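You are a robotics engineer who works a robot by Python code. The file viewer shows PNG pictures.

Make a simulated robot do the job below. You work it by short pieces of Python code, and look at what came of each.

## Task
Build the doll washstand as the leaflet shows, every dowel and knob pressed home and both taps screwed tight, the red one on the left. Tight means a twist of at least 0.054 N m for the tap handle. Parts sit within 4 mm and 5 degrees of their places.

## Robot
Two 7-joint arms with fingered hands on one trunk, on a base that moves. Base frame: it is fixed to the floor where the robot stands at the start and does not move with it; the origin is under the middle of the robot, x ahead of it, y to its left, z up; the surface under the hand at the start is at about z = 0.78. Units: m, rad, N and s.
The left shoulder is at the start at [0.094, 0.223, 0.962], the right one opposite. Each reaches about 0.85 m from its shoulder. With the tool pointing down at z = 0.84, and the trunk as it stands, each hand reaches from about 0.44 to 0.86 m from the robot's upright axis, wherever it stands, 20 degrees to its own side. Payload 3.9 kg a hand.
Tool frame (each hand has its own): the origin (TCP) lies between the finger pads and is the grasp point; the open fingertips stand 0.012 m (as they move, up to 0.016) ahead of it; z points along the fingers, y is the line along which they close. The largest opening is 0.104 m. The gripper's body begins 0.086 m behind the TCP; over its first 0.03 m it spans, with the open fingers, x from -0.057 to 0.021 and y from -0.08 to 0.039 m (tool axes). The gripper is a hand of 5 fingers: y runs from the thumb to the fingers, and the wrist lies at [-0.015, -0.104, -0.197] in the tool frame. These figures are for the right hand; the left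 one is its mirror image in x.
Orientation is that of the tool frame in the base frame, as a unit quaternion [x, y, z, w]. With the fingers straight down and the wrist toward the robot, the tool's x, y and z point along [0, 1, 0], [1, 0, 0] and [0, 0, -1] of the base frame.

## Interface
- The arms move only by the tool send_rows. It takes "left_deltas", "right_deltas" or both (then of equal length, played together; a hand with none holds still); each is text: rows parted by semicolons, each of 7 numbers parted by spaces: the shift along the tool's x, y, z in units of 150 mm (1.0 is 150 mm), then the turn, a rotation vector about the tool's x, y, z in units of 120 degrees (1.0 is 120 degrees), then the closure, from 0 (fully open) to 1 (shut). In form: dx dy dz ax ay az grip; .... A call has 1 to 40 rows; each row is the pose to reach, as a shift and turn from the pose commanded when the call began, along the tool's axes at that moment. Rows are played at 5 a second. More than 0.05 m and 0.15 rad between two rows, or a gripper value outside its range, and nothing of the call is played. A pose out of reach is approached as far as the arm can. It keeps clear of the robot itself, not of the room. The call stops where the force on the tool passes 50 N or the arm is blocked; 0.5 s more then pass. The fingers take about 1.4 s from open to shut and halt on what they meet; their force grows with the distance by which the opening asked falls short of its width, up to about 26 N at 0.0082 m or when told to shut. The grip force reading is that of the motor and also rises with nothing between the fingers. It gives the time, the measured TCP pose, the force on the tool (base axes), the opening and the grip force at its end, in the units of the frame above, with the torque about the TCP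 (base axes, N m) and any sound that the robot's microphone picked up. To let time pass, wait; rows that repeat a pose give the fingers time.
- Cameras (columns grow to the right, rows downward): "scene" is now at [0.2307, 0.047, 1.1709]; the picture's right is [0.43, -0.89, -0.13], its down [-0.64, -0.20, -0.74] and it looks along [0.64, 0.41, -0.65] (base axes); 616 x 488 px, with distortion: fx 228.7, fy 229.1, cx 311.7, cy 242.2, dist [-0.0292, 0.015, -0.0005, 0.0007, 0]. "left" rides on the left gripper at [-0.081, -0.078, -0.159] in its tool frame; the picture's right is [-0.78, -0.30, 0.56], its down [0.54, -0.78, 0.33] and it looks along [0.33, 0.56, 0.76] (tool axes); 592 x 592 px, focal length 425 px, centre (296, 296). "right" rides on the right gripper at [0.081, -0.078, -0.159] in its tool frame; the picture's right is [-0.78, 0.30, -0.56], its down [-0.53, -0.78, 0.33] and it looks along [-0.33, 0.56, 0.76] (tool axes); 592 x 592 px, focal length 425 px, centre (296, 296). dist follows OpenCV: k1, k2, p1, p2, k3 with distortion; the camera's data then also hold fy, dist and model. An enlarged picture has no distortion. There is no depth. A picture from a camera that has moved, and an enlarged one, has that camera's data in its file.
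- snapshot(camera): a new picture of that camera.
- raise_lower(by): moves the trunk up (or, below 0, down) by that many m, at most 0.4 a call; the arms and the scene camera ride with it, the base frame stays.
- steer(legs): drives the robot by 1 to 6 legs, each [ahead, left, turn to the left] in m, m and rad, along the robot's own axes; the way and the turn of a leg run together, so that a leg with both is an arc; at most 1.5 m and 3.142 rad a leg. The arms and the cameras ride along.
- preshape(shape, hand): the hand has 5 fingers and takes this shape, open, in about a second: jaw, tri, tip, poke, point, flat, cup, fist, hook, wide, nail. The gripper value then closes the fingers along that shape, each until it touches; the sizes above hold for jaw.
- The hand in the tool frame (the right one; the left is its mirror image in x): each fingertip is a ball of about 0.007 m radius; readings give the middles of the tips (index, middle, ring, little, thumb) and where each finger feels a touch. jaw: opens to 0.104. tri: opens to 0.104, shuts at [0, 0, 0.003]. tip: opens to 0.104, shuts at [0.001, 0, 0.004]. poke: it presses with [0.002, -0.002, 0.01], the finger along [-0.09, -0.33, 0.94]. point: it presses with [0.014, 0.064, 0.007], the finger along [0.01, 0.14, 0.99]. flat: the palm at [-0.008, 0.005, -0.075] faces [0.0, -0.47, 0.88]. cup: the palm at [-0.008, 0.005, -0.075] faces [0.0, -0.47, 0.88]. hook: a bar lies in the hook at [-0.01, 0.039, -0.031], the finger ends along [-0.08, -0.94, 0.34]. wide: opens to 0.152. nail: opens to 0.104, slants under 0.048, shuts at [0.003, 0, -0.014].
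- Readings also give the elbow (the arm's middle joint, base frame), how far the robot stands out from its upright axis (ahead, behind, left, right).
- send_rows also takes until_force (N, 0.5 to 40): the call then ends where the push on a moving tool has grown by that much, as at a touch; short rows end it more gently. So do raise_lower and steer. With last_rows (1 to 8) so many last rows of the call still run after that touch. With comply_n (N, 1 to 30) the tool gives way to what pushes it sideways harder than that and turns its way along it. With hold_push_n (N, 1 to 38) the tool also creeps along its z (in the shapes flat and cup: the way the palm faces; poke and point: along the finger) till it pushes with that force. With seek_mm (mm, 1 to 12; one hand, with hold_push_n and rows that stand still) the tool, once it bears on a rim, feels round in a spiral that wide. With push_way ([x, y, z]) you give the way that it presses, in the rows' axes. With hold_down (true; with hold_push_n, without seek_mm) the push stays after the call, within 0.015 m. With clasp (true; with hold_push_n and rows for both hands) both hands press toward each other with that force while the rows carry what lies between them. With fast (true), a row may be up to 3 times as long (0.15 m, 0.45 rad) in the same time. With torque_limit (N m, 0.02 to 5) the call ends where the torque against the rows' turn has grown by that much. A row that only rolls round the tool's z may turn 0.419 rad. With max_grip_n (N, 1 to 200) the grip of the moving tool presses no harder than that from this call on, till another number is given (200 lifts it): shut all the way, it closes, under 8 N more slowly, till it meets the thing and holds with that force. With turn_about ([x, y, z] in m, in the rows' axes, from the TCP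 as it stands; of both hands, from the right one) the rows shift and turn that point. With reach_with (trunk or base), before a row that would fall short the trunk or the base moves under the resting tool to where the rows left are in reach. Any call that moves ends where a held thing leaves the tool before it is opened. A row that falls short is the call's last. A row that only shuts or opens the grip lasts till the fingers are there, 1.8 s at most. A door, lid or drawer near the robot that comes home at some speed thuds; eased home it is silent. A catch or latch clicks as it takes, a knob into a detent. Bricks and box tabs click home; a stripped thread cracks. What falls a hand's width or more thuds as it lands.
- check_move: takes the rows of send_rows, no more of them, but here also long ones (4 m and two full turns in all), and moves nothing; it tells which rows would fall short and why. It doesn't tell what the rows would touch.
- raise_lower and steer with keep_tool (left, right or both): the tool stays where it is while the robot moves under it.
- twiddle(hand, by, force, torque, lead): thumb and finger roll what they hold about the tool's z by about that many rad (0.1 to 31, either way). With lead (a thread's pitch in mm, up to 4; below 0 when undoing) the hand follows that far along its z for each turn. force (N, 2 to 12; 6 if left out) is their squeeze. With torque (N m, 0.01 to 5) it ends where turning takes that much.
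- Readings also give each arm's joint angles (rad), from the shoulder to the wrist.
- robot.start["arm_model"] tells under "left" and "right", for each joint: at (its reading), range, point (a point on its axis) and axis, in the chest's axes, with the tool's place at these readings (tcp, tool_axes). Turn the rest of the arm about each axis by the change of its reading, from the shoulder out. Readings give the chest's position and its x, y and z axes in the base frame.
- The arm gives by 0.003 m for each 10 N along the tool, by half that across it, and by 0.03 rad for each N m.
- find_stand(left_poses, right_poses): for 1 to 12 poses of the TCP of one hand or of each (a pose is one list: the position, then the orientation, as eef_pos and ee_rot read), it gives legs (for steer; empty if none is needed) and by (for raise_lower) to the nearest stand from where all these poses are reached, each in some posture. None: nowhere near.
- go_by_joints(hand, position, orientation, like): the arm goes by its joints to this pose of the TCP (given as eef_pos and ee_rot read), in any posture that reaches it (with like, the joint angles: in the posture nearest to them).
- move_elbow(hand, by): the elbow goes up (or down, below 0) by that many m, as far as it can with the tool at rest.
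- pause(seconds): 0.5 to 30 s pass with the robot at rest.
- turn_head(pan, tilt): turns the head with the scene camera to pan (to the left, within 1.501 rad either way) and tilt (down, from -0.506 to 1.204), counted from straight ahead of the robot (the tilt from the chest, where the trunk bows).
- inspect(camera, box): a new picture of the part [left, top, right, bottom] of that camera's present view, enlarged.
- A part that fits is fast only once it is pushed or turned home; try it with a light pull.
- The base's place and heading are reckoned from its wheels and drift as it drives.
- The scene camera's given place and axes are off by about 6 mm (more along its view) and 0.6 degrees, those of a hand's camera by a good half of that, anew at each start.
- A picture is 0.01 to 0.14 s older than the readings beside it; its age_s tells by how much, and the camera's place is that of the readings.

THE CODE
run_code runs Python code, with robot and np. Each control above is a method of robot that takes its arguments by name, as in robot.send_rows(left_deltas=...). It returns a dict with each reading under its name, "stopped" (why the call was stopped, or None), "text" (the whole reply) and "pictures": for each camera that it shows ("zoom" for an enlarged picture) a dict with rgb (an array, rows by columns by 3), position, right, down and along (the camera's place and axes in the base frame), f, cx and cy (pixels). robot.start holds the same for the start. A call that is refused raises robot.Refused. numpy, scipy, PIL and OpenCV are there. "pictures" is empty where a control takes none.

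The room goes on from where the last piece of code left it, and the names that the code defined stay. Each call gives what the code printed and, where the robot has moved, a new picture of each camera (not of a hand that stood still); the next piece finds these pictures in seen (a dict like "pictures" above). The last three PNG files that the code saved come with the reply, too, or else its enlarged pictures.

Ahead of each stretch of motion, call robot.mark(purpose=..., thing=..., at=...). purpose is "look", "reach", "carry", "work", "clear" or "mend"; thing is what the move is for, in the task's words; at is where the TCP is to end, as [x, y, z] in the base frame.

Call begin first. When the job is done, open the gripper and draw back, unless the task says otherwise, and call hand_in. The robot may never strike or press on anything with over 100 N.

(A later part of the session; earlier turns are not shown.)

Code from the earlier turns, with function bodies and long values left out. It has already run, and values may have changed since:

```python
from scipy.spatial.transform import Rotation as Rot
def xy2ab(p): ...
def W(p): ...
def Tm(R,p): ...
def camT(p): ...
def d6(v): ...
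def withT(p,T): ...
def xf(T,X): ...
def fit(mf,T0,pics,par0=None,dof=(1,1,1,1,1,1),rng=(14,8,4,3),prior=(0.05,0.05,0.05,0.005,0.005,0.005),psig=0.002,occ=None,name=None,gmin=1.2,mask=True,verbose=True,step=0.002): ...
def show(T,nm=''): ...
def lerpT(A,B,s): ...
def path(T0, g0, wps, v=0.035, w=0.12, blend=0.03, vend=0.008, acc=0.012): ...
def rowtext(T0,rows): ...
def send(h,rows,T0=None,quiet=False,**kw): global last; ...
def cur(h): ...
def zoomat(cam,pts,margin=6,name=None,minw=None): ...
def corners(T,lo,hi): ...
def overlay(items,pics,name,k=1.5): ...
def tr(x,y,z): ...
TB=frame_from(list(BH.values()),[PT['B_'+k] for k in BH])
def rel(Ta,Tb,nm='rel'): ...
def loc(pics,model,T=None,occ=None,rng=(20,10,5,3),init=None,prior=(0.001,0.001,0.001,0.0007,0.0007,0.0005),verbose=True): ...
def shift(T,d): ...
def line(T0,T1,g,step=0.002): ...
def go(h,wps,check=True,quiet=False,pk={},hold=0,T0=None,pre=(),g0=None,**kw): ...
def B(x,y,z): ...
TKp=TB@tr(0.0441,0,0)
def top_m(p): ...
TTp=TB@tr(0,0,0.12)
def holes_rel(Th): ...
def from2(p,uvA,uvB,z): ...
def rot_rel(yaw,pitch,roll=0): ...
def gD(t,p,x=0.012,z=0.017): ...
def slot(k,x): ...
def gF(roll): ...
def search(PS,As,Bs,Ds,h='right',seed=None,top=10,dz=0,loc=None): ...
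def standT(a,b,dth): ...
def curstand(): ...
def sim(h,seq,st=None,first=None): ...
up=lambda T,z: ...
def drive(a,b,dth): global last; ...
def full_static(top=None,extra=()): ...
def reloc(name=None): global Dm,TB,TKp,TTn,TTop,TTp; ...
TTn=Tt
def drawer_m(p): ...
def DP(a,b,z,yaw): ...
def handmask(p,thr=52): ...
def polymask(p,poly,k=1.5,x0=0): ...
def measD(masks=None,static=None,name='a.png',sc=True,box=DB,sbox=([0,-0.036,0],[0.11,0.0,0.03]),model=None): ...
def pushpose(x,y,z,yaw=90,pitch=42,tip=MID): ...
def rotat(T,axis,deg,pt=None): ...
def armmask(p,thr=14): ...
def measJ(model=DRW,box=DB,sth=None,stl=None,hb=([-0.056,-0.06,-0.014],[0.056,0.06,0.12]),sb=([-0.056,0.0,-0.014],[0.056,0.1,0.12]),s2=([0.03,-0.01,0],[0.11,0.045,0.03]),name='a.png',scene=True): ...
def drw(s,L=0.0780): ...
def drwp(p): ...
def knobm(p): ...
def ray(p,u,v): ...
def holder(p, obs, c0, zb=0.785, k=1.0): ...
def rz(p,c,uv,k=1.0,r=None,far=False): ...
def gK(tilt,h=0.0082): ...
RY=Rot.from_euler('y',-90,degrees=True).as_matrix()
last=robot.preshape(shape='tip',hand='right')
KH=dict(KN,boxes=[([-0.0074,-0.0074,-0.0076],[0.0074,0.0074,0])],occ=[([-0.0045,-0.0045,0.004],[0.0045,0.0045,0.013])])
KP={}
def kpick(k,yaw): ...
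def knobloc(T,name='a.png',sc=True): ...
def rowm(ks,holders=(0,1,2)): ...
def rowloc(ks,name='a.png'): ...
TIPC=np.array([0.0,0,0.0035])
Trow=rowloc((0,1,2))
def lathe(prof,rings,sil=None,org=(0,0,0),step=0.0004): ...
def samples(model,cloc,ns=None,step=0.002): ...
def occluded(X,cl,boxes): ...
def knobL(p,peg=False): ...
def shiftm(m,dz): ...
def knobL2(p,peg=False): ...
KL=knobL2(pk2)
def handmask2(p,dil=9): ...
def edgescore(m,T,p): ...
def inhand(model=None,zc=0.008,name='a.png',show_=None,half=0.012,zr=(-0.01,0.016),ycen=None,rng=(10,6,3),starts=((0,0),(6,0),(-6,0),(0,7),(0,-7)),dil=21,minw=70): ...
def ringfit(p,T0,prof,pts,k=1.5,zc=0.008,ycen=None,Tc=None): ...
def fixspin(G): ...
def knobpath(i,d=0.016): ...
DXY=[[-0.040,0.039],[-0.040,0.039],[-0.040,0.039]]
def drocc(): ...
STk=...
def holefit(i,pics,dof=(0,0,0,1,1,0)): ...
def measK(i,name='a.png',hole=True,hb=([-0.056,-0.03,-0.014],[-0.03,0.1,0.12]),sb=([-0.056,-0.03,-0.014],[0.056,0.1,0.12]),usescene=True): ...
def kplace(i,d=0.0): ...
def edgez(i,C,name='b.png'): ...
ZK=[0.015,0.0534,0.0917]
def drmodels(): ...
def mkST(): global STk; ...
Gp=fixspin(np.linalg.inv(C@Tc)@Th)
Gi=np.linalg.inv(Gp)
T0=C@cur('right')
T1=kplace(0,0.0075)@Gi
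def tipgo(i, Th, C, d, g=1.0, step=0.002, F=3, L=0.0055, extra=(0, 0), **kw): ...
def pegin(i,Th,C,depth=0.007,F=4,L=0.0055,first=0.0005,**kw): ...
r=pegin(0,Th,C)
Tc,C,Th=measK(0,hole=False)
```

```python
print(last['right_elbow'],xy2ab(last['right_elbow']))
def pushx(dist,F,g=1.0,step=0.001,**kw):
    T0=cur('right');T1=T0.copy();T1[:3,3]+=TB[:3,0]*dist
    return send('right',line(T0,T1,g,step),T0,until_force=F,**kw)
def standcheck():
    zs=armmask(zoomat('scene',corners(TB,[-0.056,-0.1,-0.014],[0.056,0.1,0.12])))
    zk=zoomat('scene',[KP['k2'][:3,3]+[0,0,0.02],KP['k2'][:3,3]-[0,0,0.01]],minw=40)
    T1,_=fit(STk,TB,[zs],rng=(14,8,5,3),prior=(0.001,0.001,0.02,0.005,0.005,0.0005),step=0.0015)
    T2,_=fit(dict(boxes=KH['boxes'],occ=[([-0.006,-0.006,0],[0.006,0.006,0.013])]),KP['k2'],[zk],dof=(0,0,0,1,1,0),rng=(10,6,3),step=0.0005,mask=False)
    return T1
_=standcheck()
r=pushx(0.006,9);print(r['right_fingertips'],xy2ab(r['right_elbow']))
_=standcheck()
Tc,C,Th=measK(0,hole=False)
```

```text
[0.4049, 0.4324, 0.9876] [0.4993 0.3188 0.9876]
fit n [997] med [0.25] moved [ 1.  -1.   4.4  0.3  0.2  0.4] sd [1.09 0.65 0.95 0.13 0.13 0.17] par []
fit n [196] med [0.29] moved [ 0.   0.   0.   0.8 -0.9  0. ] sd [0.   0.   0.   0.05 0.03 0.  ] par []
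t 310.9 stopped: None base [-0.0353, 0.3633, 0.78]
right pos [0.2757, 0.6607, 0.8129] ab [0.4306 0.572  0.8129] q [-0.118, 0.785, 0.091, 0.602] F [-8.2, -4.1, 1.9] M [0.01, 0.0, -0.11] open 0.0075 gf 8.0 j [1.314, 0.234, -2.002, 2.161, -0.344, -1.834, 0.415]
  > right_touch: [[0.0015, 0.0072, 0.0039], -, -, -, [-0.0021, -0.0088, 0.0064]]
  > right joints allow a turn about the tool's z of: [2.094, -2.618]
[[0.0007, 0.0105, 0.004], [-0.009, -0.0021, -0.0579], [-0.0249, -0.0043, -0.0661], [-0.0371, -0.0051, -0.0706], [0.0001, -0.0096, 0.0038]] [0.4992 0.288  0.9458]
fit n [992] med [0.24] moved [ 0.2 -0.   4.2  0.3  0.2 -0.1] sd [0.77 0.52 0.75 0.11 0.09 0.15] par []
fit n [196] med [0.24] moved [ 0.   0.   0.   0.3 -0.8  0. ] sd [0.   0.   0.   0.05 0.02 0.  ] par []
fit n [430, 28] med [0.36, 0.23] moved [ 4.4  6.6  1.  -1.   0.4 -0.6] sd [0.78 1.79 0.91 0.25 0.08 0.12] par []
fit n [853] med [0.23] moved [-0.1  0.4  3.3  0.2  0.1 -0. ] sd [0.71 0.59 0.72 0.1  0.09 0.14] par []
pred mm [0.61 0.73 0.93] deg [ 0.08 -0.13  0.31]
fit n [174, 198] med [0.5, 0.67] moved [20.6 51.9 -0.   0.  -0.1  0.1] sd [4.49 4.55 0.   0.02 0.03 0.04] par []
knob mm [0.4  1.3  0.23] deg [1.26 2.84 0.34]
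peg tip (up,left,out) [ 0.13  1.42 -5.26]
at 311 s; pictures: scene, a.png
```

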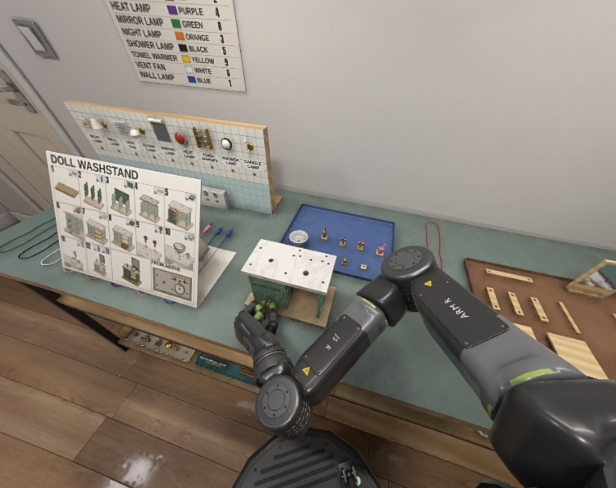

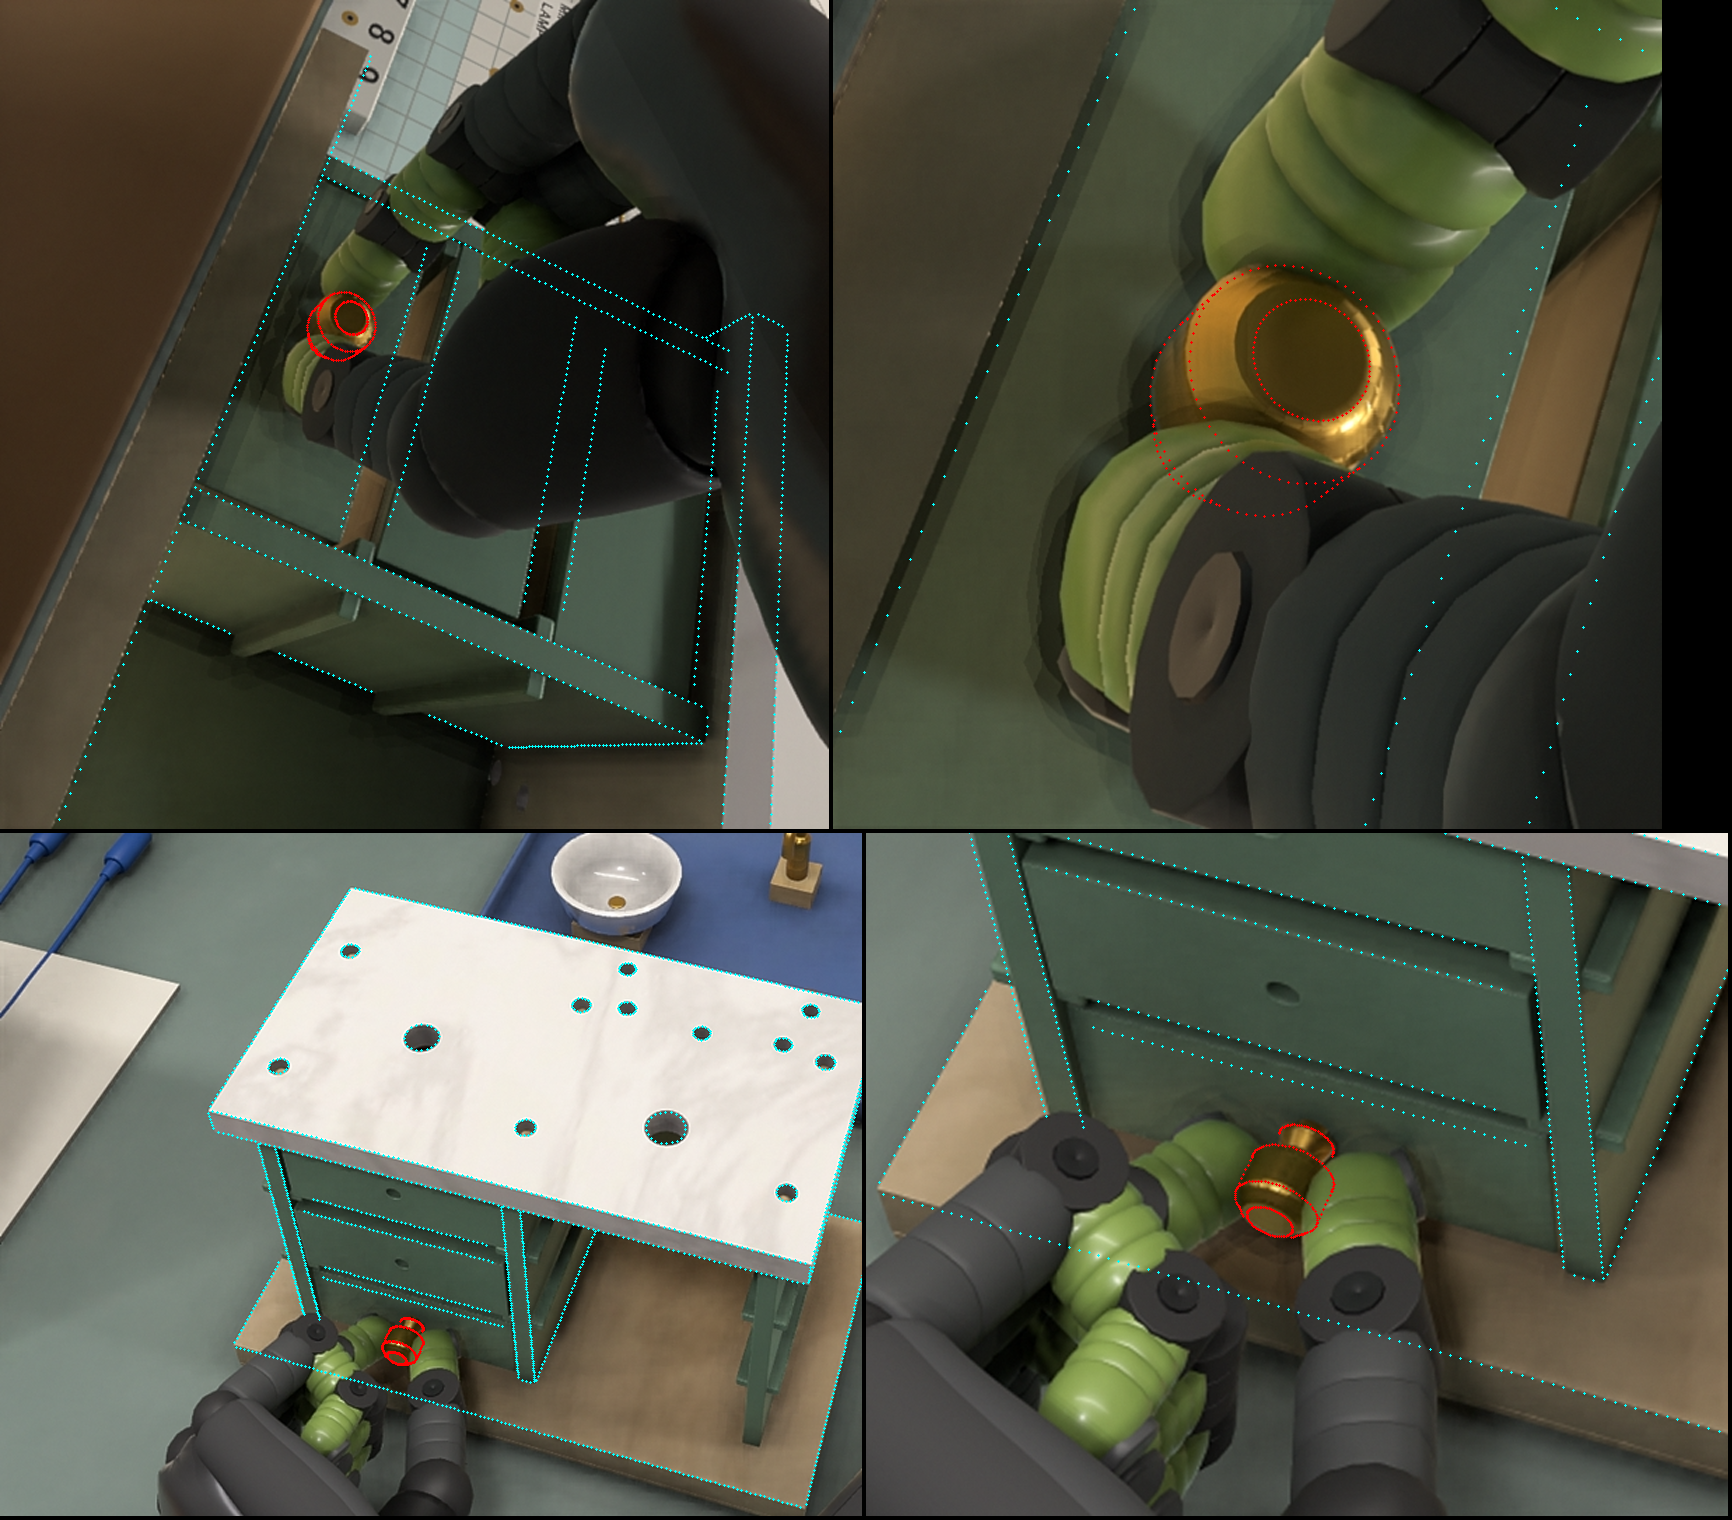

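```python
Kt=Th.copy()
T0=cur('right');Tb=T0.copy();Tb[:3,3]-=TB[:3,0]*0.003
r=send('right',[(Tb,1.0),(Tb,0.8)],T0,quiet=True)
zs=armmask(zoomat('scene',corners(TB,[-0.056,-0.1,-0.014],[0.056,0.1,0.12])))
T0=C@cur('right')
Kc=TB@Tm(RY,[xf(np.linalg.inv(TB),Kt[None,:3,3])[0][0],xf(np.linalg.inv(TB),Kt[None,:3,3])[0][1],ZK[0]])
Tp=Tm(T0[:3,:3],xf(Kc,np.array([[0,0,0.013+0.008+0.004]]))[0]-T0[:3,:3]@TIPC)
r=send('right',line(T0,Tp,0.8,0.007)+[(Tp,1.0),(Tp,1.0)],T0);print(r['right_fingertips'],xy2ab(r['right_elbow']))
c=xf(Kc,np.array([[x,y,z] for x in(-0.02,0.02) for y in(-0.02,0.02) for z in(-0.01,0.03)]))
z1=zoomat('right',c,minw=70);zs2=zoomat('scene',c,minw=40,margin=0)
overlay([(Kc,KL)],[z1,zs2],'a.png',k=1.5)
```

```text
t 315.3 stopped: None base [-0.0352, 0.3633, 0.78]
right pos [0.262, 0.6572, 0.8126] ab [0.4164 0.5719 0.8126] q [-0.117, 0.784, 0.09, 0.603] F [0.2, 0.1, -0.8] M [-0.04, 0.0, -0.01] open 0.0001 gf 7.9 j [1.246, 0.215, -1.965, 2.162, -0.394, -1.864, 0.349]
  > left_mean force: [0.38, 0.0, 0.09]
  > right_mean force: [-0.05, 0.02, -0.35]
  > right joints allow a turn about the tool's z of: [1.92, -2.618]
[[0.0021, 0.0042, 0.0045], [-0.0079, -0.0034, -0.0526], [-0.0254, -0.0068, -0.061], [-0.0346, -0.0083, -0.0667], [-0.0002, -0.0059, 0.0034]] [0.484  0.292  0.9254]
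at 315 s; pictures: scene, right, a.png
```

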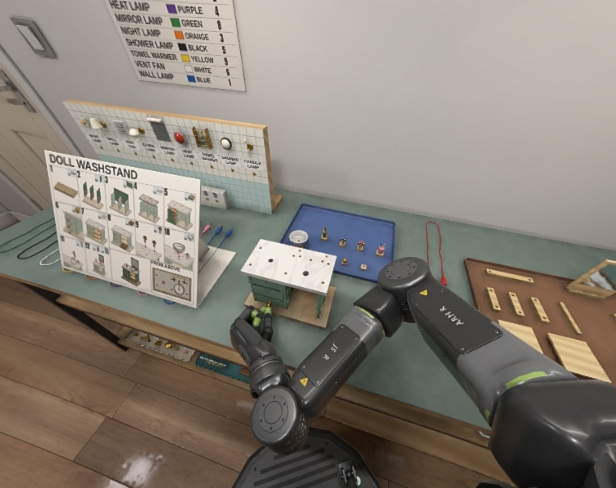

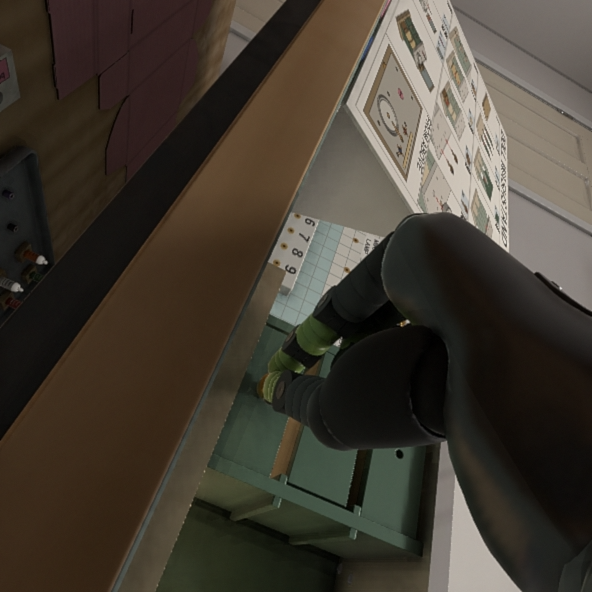

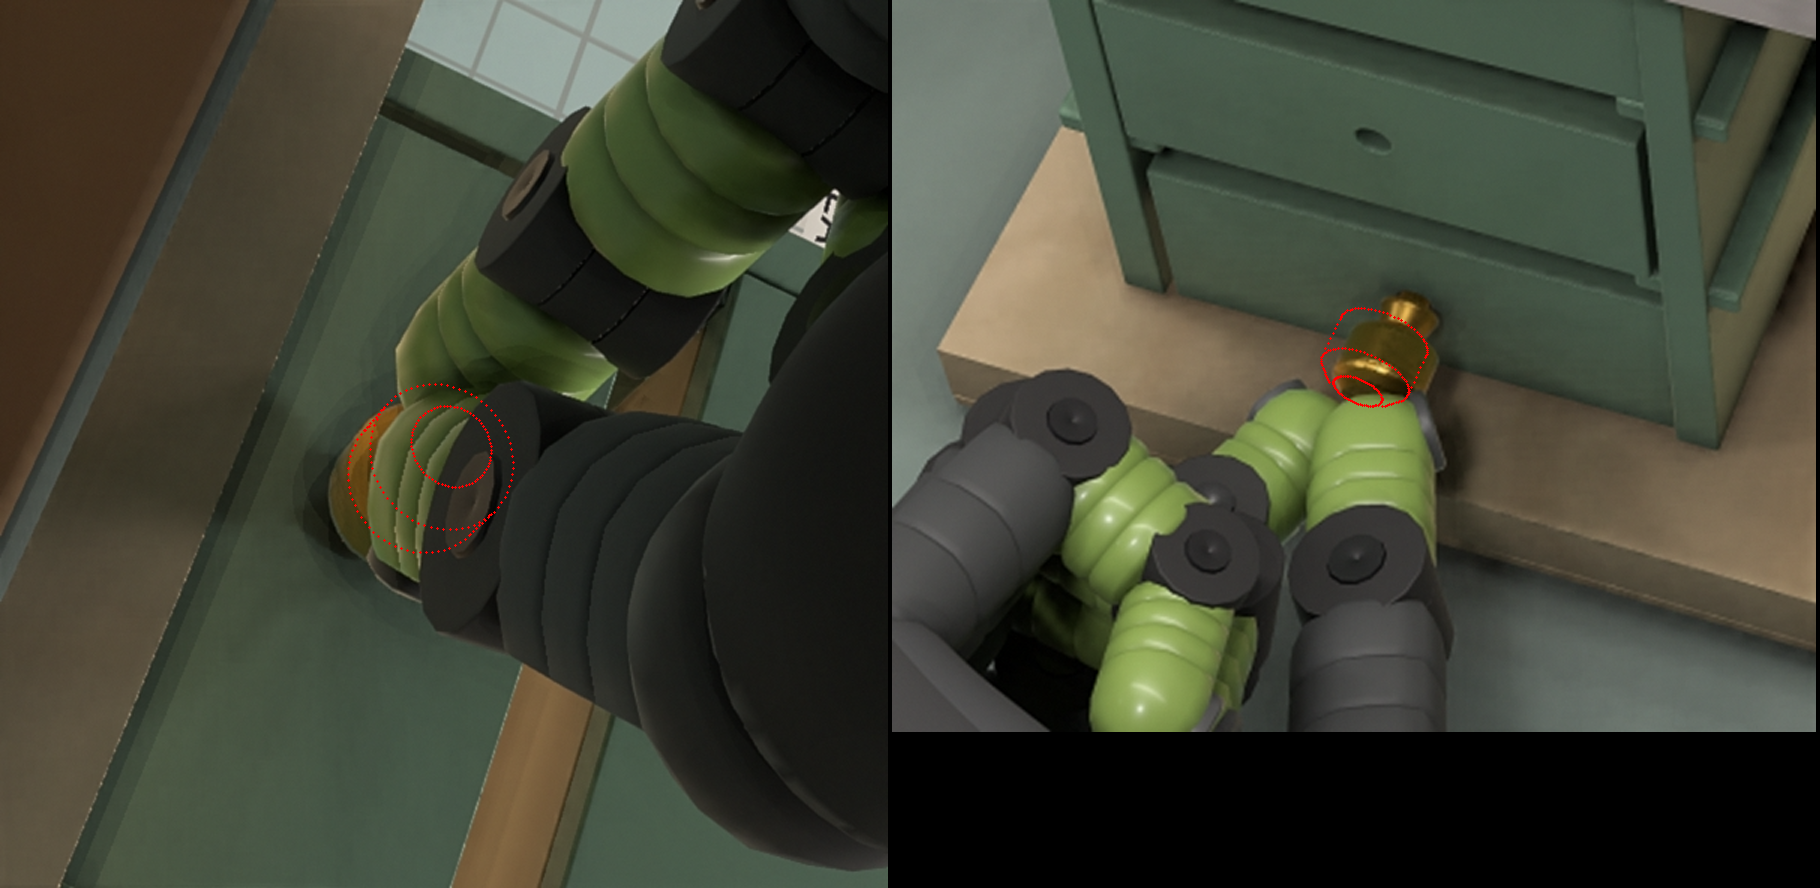

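```python
def locboth():
    zw=zoomat('right',corners(TB,[-0.056,-0.03,-0.014],[-0.03,0.1,0.12]));(zw,),C=loc([zw],STk,rng=(14,8,4,3))
    zs=armmask(zoomat('scene',corners(TB,[-0.056,-0.1,-0.014],[0.056,0.1,0.12])));(zs,),Cs=loc([zs],STk,rng=(8,5,3));return C,Cs
def knobat(i,C,Cs,K0,name='a.png',both=True):
    c=xf(K0,np.array([[x,y,z] for x in(-0.015,0.015) for y in(-0.015,0.015) for z in(-0.005,0.02)]))
    z1=zoomat('right',c,minw=70);zs2=zoomat('scene',c,minw=40,margin=0);z1=handmask2(withT(z1,C@camT(z1)),15);zs2=handmask2(withT(zs2,Cs@camT(zs2)),7)
    m=shiftm(KL,0);m['lathes'][0]['rings']=[0,5,6,8];pics=[z1,zs2] if both else [zs2]
    T,_=fit(m,K0,pics,dof=(0,0,0,0,1,1),rng=(14,8,5),gmin=0.6,verbose=False,prior=(0.1,0.1,0.1,0.001,0.001,0.001))
    T,_=fit(m,T,pics,dof=(1,1,0,0,1,1),rng=(6,4,3),gmin=0.6,prior=(0.05,0.05,0.1,0.001,0.001,0.001))
    print('seat',(xf(np.linalg.inv(TB),T[None,:3,3])[0]*1000).round(2),'top',(xf(np.linalg.inv(TB)@T,np.array([[0,0,0.013]]))[0]*1000).round(2))
    e=dict(lines=[((0,-0.033,0),(0,0.033,0))]);E,_=fit(e,TB@tr(-0.038,0.039,ZK[i]+0.0149),[zs2],dof=(0,0,0,1,0,0),rng=(6,4,3),step=0.001,gmin=0.4,verbose=False,mask=False);print('drawer face x',(xf(np.linalg.inv(TB),E[None,:3,3])[0][0]*1000).round(2))
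    overlay([(T,m),(E,e)],[z1,zs2],name,k=1.5);return T
C,Cs=locboth();Kt=knobat(0,C,Cs,Kc@tr(0,-0.0015,0))
print('pinch mid',(xf(np.linalg.inv(TB)@C@cur('right'),np.array([[0.001,-0.0008,0.004]]))[0]*1000).round(2))
```

```text
fit n [512] med [0.32] moved [ 2.2  1.2  0.3 -0.8 -1.2 -1.1] sd [0.55 1.74 0.69 0.26 0.07 0.12] par []
fit n [1126] med [0.26] moved [ 0.3 -1.3  3.8  0.3  0.2  0.4] sd [0.82 0.58 0.77 0.11 0.1  0.15] par []
fit n [149, 162] med [0.79, 1.01] moved [  7.8 -33.9   0.    0.    0.3  -0.2] sd [6.   2.29 0.   0.   0.06 0.05] par []
seat [-40.67  38.18  15.  ] top [-53.66  38.08  14.56]
drawer face x -38.37
pinch mid [-60.58  39.07  14.78]
at 315 s; pictures: a.png
```

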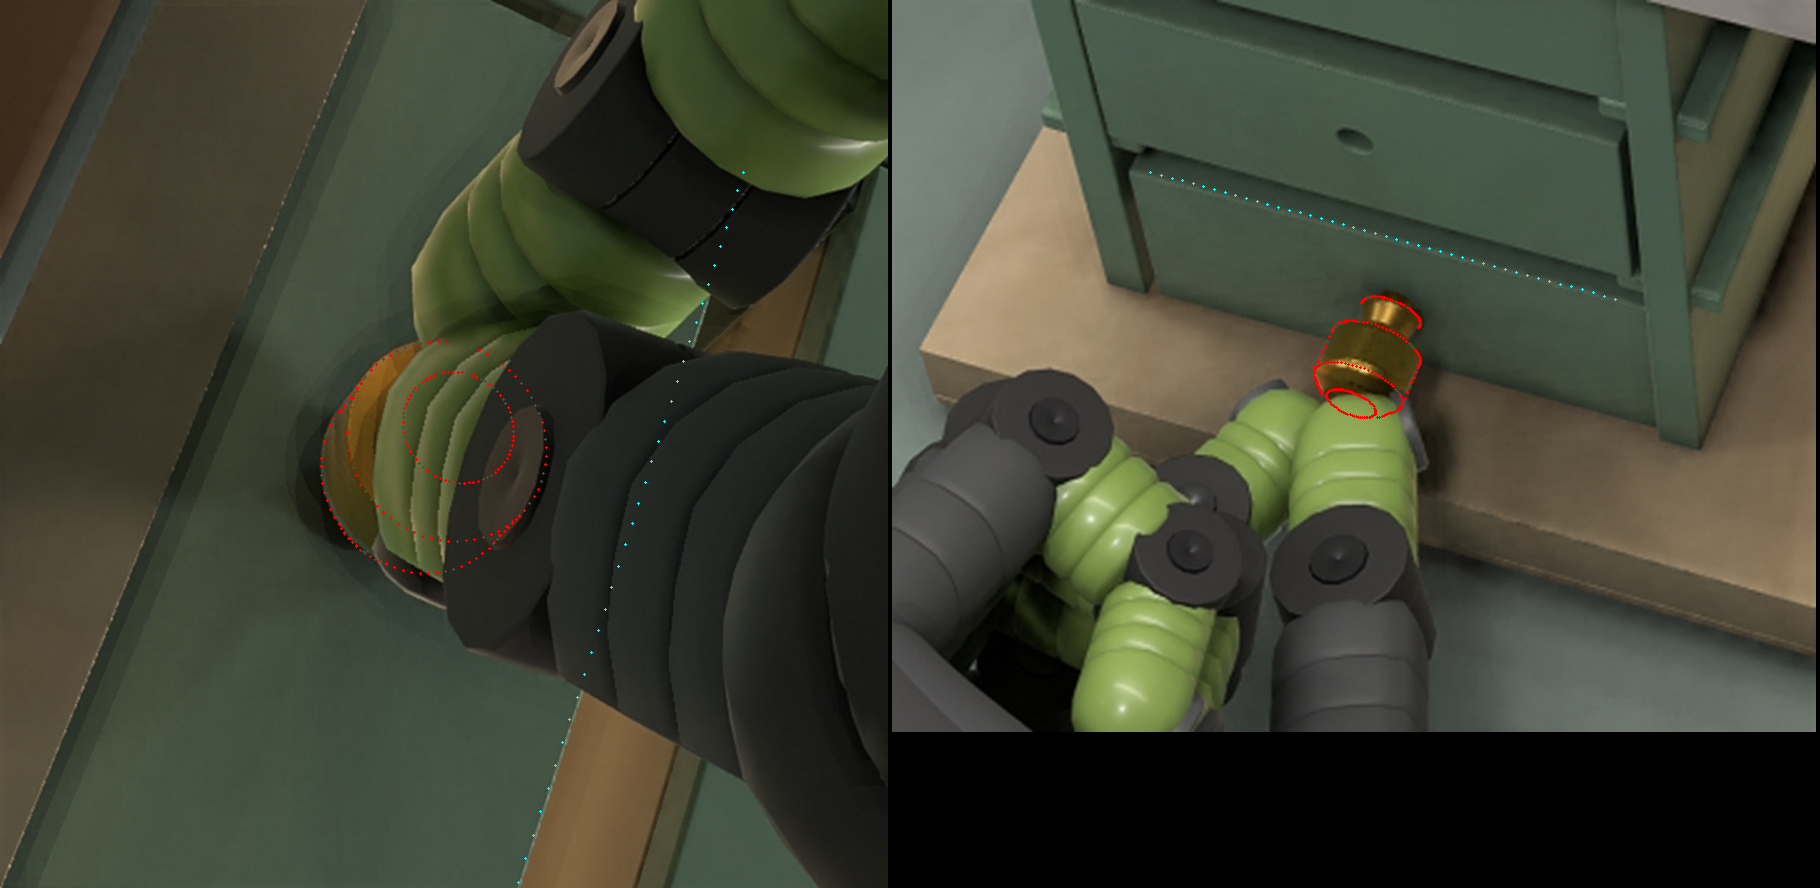

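```python
T0=cur('right');T1=T0.copy();T1[:3,3]+=TB[:3,:3]@[0.0003,-0.001,0];T2=T1.copy();T2[:3,3]+=TB[:3,0]*0.013
r=send('right',[(T1,1.0)]+line(T1,T2,1.0,0.0015),T0,until_force=15);print(r['right_fingertips'],xy2ab(r['right_elbow']))
_=standcheck();C,Cs=locboth();Kt=knobat(0,C,Cs,Kt@tr(0,0,-0.0022))
```

```text
t 317.7 stopped: None base [-0.0353, 0.3633, 0.78]
right pos [0.2695, 0.6597, 0.813] ab [0.4243 0.5725 0.813 ] q [-0.12, 0.785, 0.094, 0.601] F [-9.4, -3.1, 1.2] M [-0.01, -0.02, -0.03] open 0.0001 gf 8.1 j [1.213, 0.26, -1.923, 2.162, -0.422, -1.806, 0.314]
  > right joints allow a turn about the tool's z of: [2.094, -2.618]
  > heard: snap
[[0.0006, 0.005, 0.0038], [-0.0085, -0.0024, -0.0581], [-0.0253, -0.0041, -0.0652], [-0.0373, -0.0051, -0.0702], [-0.0011, -0.005, 0.0033]] [0.4849 0.2767 0.9185]
fit n [1089] med [0.23] moved [ 1.  -1.6 -8.8  2.1  0.2  0.4] sd [0.97 0.61 0.84 0.12 0.11 0.15] par []
fit n [196] med [0.25] moved [ 0.   0.   0.   0.8 -0.8  0. ] sd [0.   0.   0.   0.05 0.03 0.  ] par []
fit n [500] med [0.27] moved [  5.3   1.  -11.3   0.7  -0.8  -0.9] sd [0.68 1.55 0.88 0.22 0.07 0.11] par []
fit n [1091] med [0.23] moved [ 0.8 -1.7 -8.9  2.1  0.2  0.4] sd [0.96 0.61 0.82 0.12 0.11 0.15] par []
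fit n [135, 117] med [0.47, 0.7] moved [ 22.1 -30.8   0.   -0.    0.3  -0.2] sd [6.01 2.41 0.   0.   0.06 0.05] par []
seat [-37.29  39.83  15.11] top [-50.26  39.44  14.27]
drawer face x -36.54
at 318 s; pictures: scene, right, a.png
```

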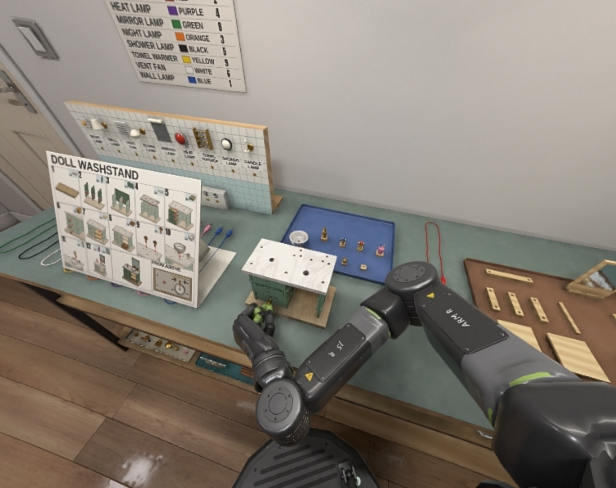

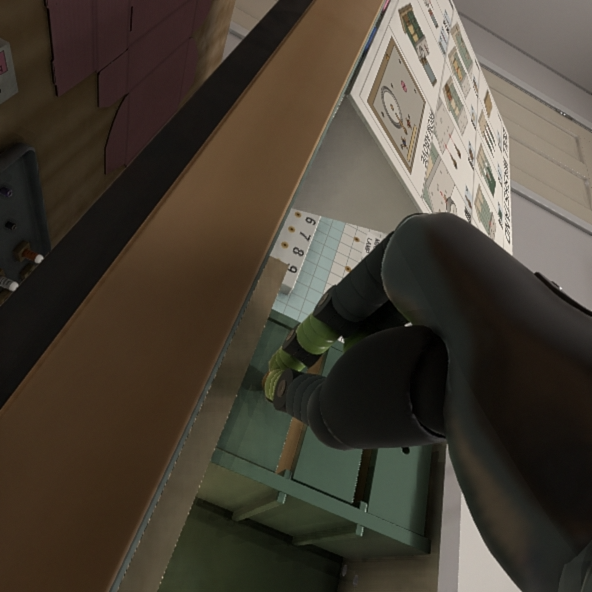

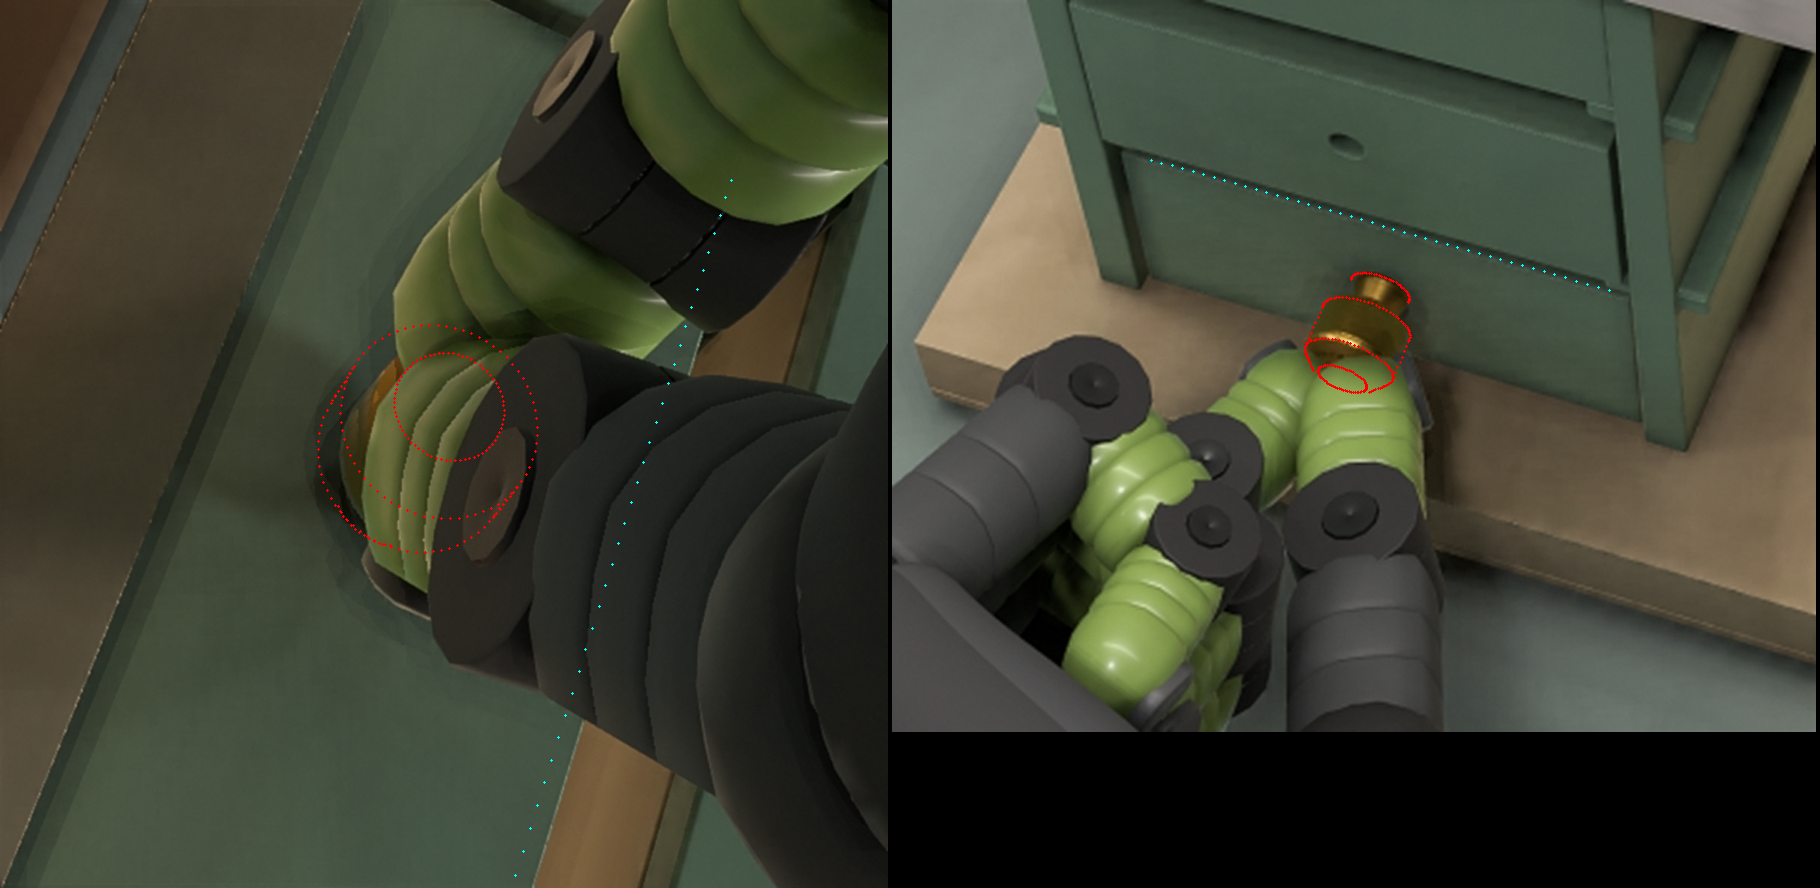

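```python
T0=cur('right');T1=T0.copy();T1[:3,3]-=TB[:3,0]*0.011
r=send('right',line(T0,T1,1.0,0.006),T0);print(xy2ab(r['right_elbow']))
def moveTB(D):
    global TB,TKp,TTp,TTn
    M=TB@D@np.linalg.inv(TB);TKp=M@TKp;TTp=M@TTp;TTn=M@TTn;TB=M@TB
T1=standcheck();D=np.linalg.inv(TB)@T1
ang=Rot.from_matrix(D[:3,:3]).as_rotvec()[2]-0.0042
moveTB(d6([0,0,ang,D[0,3]-0.0003,D[1,3]-0.0002,0]));show(TB)
C,Cs=locboth();Kt=knobat(0,C,Cs,TB@Tm(RY,[-0.038,0.0395,ZK[0]]))
```

```text
t 318.6 stopped: None base [-0.035, 0.3634, 0.78]
right pos [0.2647, 0.6578, 0.8127] ab [0.4192 0.5719 0.8127] q [-0.118, 0.784, 0.09, 0.603] F [-0.1, -0.3, -1.1] M [0.03, -0.02, 0.0] open 0.0001 gf 7.2 j [1.203, 0.243, -1.925, 2.161, -0.431, -1.831, 0.305]
  > right joints allow a turn about the tool's z of: [1.92, -2.618]
[0.484  0.2823 0.9149]
fit n [1142] med [0.22] moved [  1.3  -2.5 -11.2   2.2   0.2   0.4] sd [0.94 0.57 0.79 0.12 0.11 0.15] par []
fit n [196] med [0.23] moved [ 0.   0.   0.   0.7 -0.8  0. ] sd [0.   0.   0.   0.05 0.02 0.  ] par []
 ab [0.4844 0.5337 0.7961] rpy [ 0.    0.   -1.02]
fit n [501] med [0.29] moved [ 4.6  4.1  0.5 -0.6 -1.1 -1.1] sd [0.64 1.62 0.9  0.24 0.08 0.12] par []
fit n [1125] med [0.23] moved [ 1.4 -2.5  4.1  0.3  0.2  0.4] sd [0.94 0.59 0.82 0.12 0.11 0.15] par []
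fit n [134, 189] med [0.38, 0.78] moved [-4.2  7.8  0.   0.  -0.1  0. ] sd [5.28 1.97 0.   0.   0.05 0.04] par []
seat [-38.51  39.18  15.  ] top [-51.51  39.23  15.1 ]
drawer face x -37.7
at 319 s; pictures: scene, right, a.png
```

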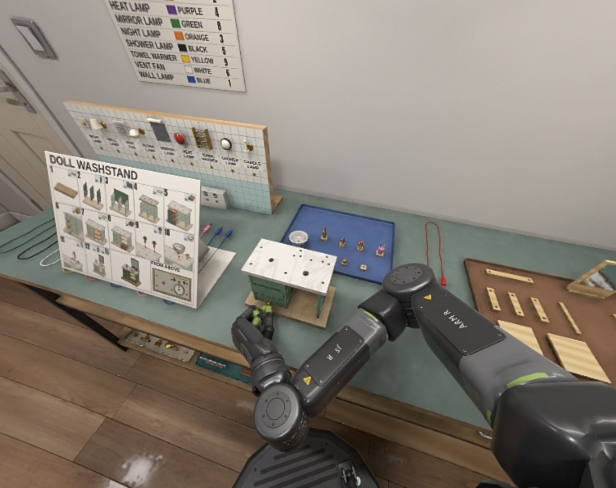

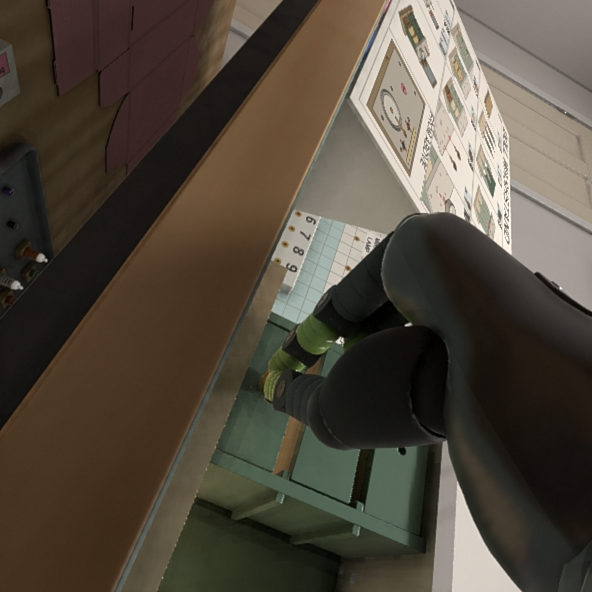

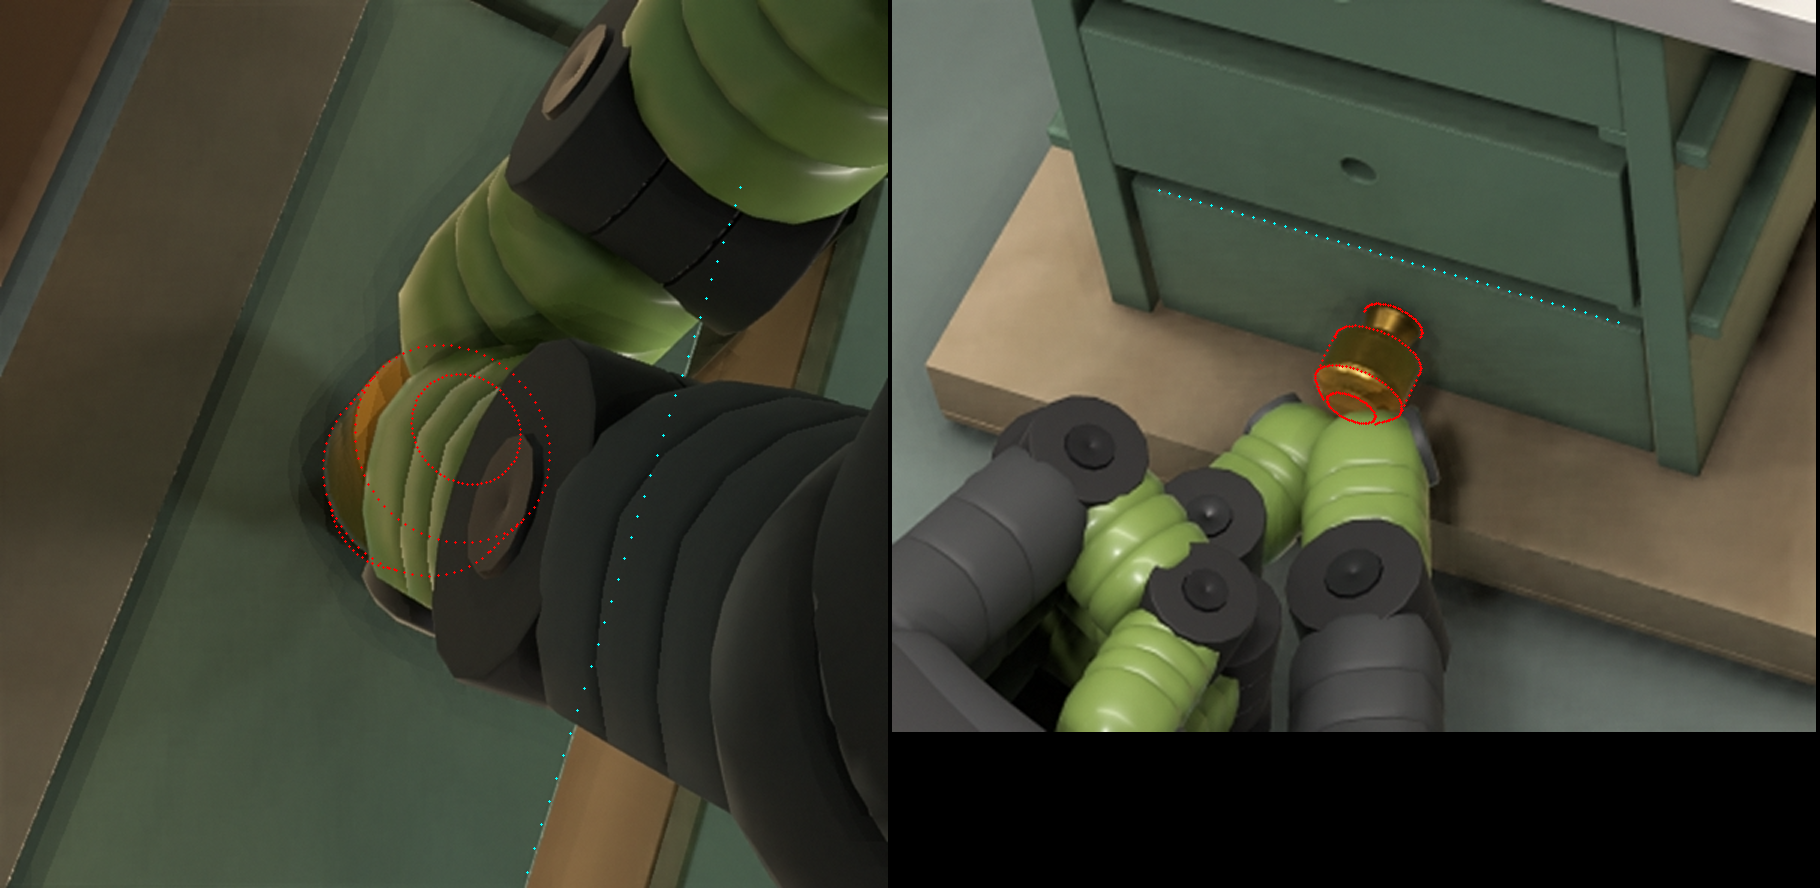

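```python
DXY[0]=[-0.0383,0.0392];mkST()
gk=gK(15,0.0094)
KP['k2']=Trow@tr(0,0.055,0);KP['k2'][2,3]=0.7926;KP['k1']=Trow@tr(0,0.11,0);KP['k1'][2,3]=0.7926
def toknob(k,yaw,zfrom):
    Tg=kpick(k,yaw)@gk
    robot.mark(purpose='reach',thing={'k2':'second knob','k1':'third knob'}[k],at=list(map(float,Tg[:3,3])))
    T0=cur('right');b=xy2ab(Tg[:3,3])[1]
    w1=shift(T0,[-0.014,0,0.012]);w2=Tm(lerpT(T0,Tg,0.12)[:3,:3],B(-0.08,0.028,0.155))
    w3=Tm(lerpT(T0,Tg,0.9)[:3,:3],W([0.605,b+0.01,0.955]));w4=shift(Tg,[0.004,0,0.06]);w5=up(Tg,0.009)
    return T0,[(w1,0.95,0.015),(w2,0.85),(w3,0.77),(w4,0.77,0.028),(w5,0.77,0.016)]
T0,wps=toknob('k2',10,0);pk=dict(v=0.033,w=0.13,blend=0.018,acc=0.009)
for T,g in path(T0,1.0,wps,**pk): print((xf(np.linalg.inv(TB),T[None,:3,3])[0]*1000).round(0),(xf(np.linalg.inv(TB)@T,np.array([[0,-0.08,-0.1]]))[0]*1000).round(0),end=' | ')
r=go('right',wps,pk=pk);print(xy2ab(r['right_elbow']))
Trow=rowloc((1,2));KP['k2']=Trow@tr(0,0.055,0);D=rel(kpick('k2',10),cur('right'));print('ball mid in knob frame',(xf(D,TIPC[None])[0]*1000).round(2))
```

```text
[-72.  37.  24.] [-163.  -50.   49.] | [-77.  36.  37.] [-169.  -50.   64.] | [-78.  34.  61.] [-171.  -50.   88.] | [-79.  32.  92.] [-173.  -49.  120.] | [-79.  30. 124.] [-175.  -49.  153.] | [-77.  27. 151.] [-175.  -50.  182.] | [-64.  18. 155.] [-164.  -54.  190.] | [-48.   8. 156.] [-150.  -59.  194.] | [-32.  -2. 156.] [-135.  -65.  198.] | [-15. -12. 156.] [-119.  -70.  203.] | [  1. -21. 157.] [-103.  -76.  208.] | [ 17. -31. 157.] [-86. -82. 214.] | [ 33. -41. 157.] [-69. -89. 219.] | [ 49. -51. 157.] [-50. -96. 225.] | [ 65. -61. 158.] [ -32. -103.  231.] | [ 81. -71. 158.] [ -12. -111.  236.] | [ 97. -81. 158.] [   8. -120.  241.] | [113. -90. 159.] [  28. -129.  246.] | [126. -97. 149.]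 [  44. -136.  239.] | [ 135. -100.  124.] [  56. -139.  217.] | [ 144. -103.   99.] [  67. -142.  193.] | [ 151. -105.   77.] [  76. -144.  173.] | [ 153. -106.   61.] [  79. -145.  157.] | [ 152. -106.   46.] [  78. -145.  142.] | [ 151. -106.   30.] [  77. -145.  127.] | [ 150. -106.   18.] [  76. -146.  115.] | CHECK: right hand would fall short: row 17, 18, 19 (row 17: the arm would meet the robot's body; short by 0.006 m and 0.035 rad; another posture of the arm reaches the last pose; with reach_with the robot looks for a place from which the rows are in reach)
right fingertips at the last pose, as now bent (base frame): [[0.508, 0.572, 0.811], [0.513, 0.545, 0.868], [0.518, 0.529, 0.871], [0.521, 0.516, 0.873], [0.501, 0.566, 0.811]]
Traceback (most recent call last):
  File "code159", line 13, in <module>
    r=go('right',wps,pk=pk);print(xy2ab(r['right_elbow']))
  File "code50", line 9, in go
    if not OKTXT(c['text']): print('CHECK:',c['text']);raise RuntimeError('not reachable')
                                                       ^^^^^^^^^^^^^^^^^^^^^^^^^^^^^^^^^^^
RuntimeError: not reachable
at 319 s; pictures: scene
```

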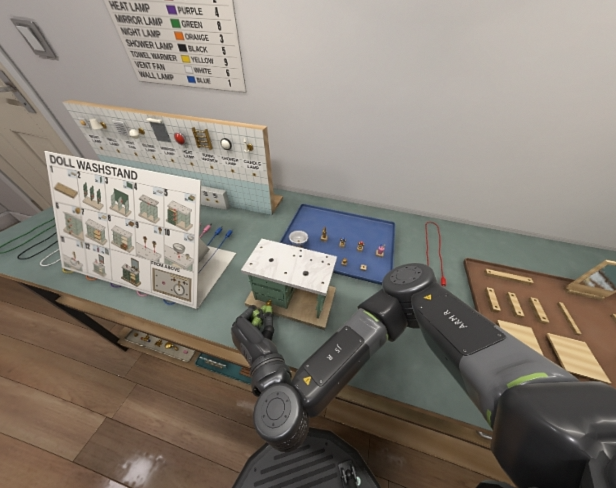

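```python
def toknob(k,yaw,f2=0.12,f3=0.9,a3=0.605,z3=0.955,db=0.01):
    Tg=kpick(k,yaw)@gk
    T0=cur('right');b=xy2ab(Tg[:3,3])[1]
    w1=shift(T0,[-0.014,0,0.012]);w2=Tm(lerpT(T0,Tg,f2)[:3,:3],B(-0.08,0.028,0.152))
    w3=Tm(lerpT(T0,Tg,f3)[:3,:3],W([a3,b+db,z3]));w4=shift(Tg,[0.004,0,0.06]);w5=up(Tg,0.009)
    return T0,[(w1,0.95,0.015),(w2,0.85),(w3,0.77),(w4,0.77,0.028),(w5,0.77,0.016)]
for kw in [dict(yaw=10,f3=0.75,a3=0.63),dict(yaw=25,f3=0.9),dict(yaw=25,f3=0.75,a3=0.63),dict(yaw=10,f3=0.9,a3=0.635,db=0.03),dict(yaw=10,f2=0.3,f3=1.0,a3=0.63,db=0.03),dict(yaw=35,f3=0.85,a3=0.63)]:
    T0,wps=toknob('k2',**kw);print(kw,robot.check_move(right_deltas=rowtext(T0,path(T0,1.0,wps,**pk)))['text'].split('\n')[0][:170])
```

```text
{'yaw': 10, 'f3': 0.75, 'a3': 0.63} every row is in reach
{'yaw': 25, 'f3': 0.9} right hand would fall short: row 14, 15, 16, 17, 18, 19 (row 14: the arm would meet the robot's body; short by 0.005 m and 0.035 rad; another posture of the arm reaches t
{'yaw': 25, 'f3': 0.75, 'a3': 0.63} every row is in reach
{'yaw': 10, 'f3': 0.9, 'a3': 0.635, 'db': 0.03} every row is in reach
{'yaw': 10, 'f2': 0.3, 'f3': 1.0, 'a3': 0.63, 'db': 0.03} right hand would fall short: row 16, 17, 18 (row 16: the arm would meet the robot's body; short by 0.02 m and 0.105 rad; another posture of the arm reaches the last pose;
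{'yaw': 35, 'f3': 0.85, 'a3': 0.63} every row is in reach
at 319 s; pictures: scene
```

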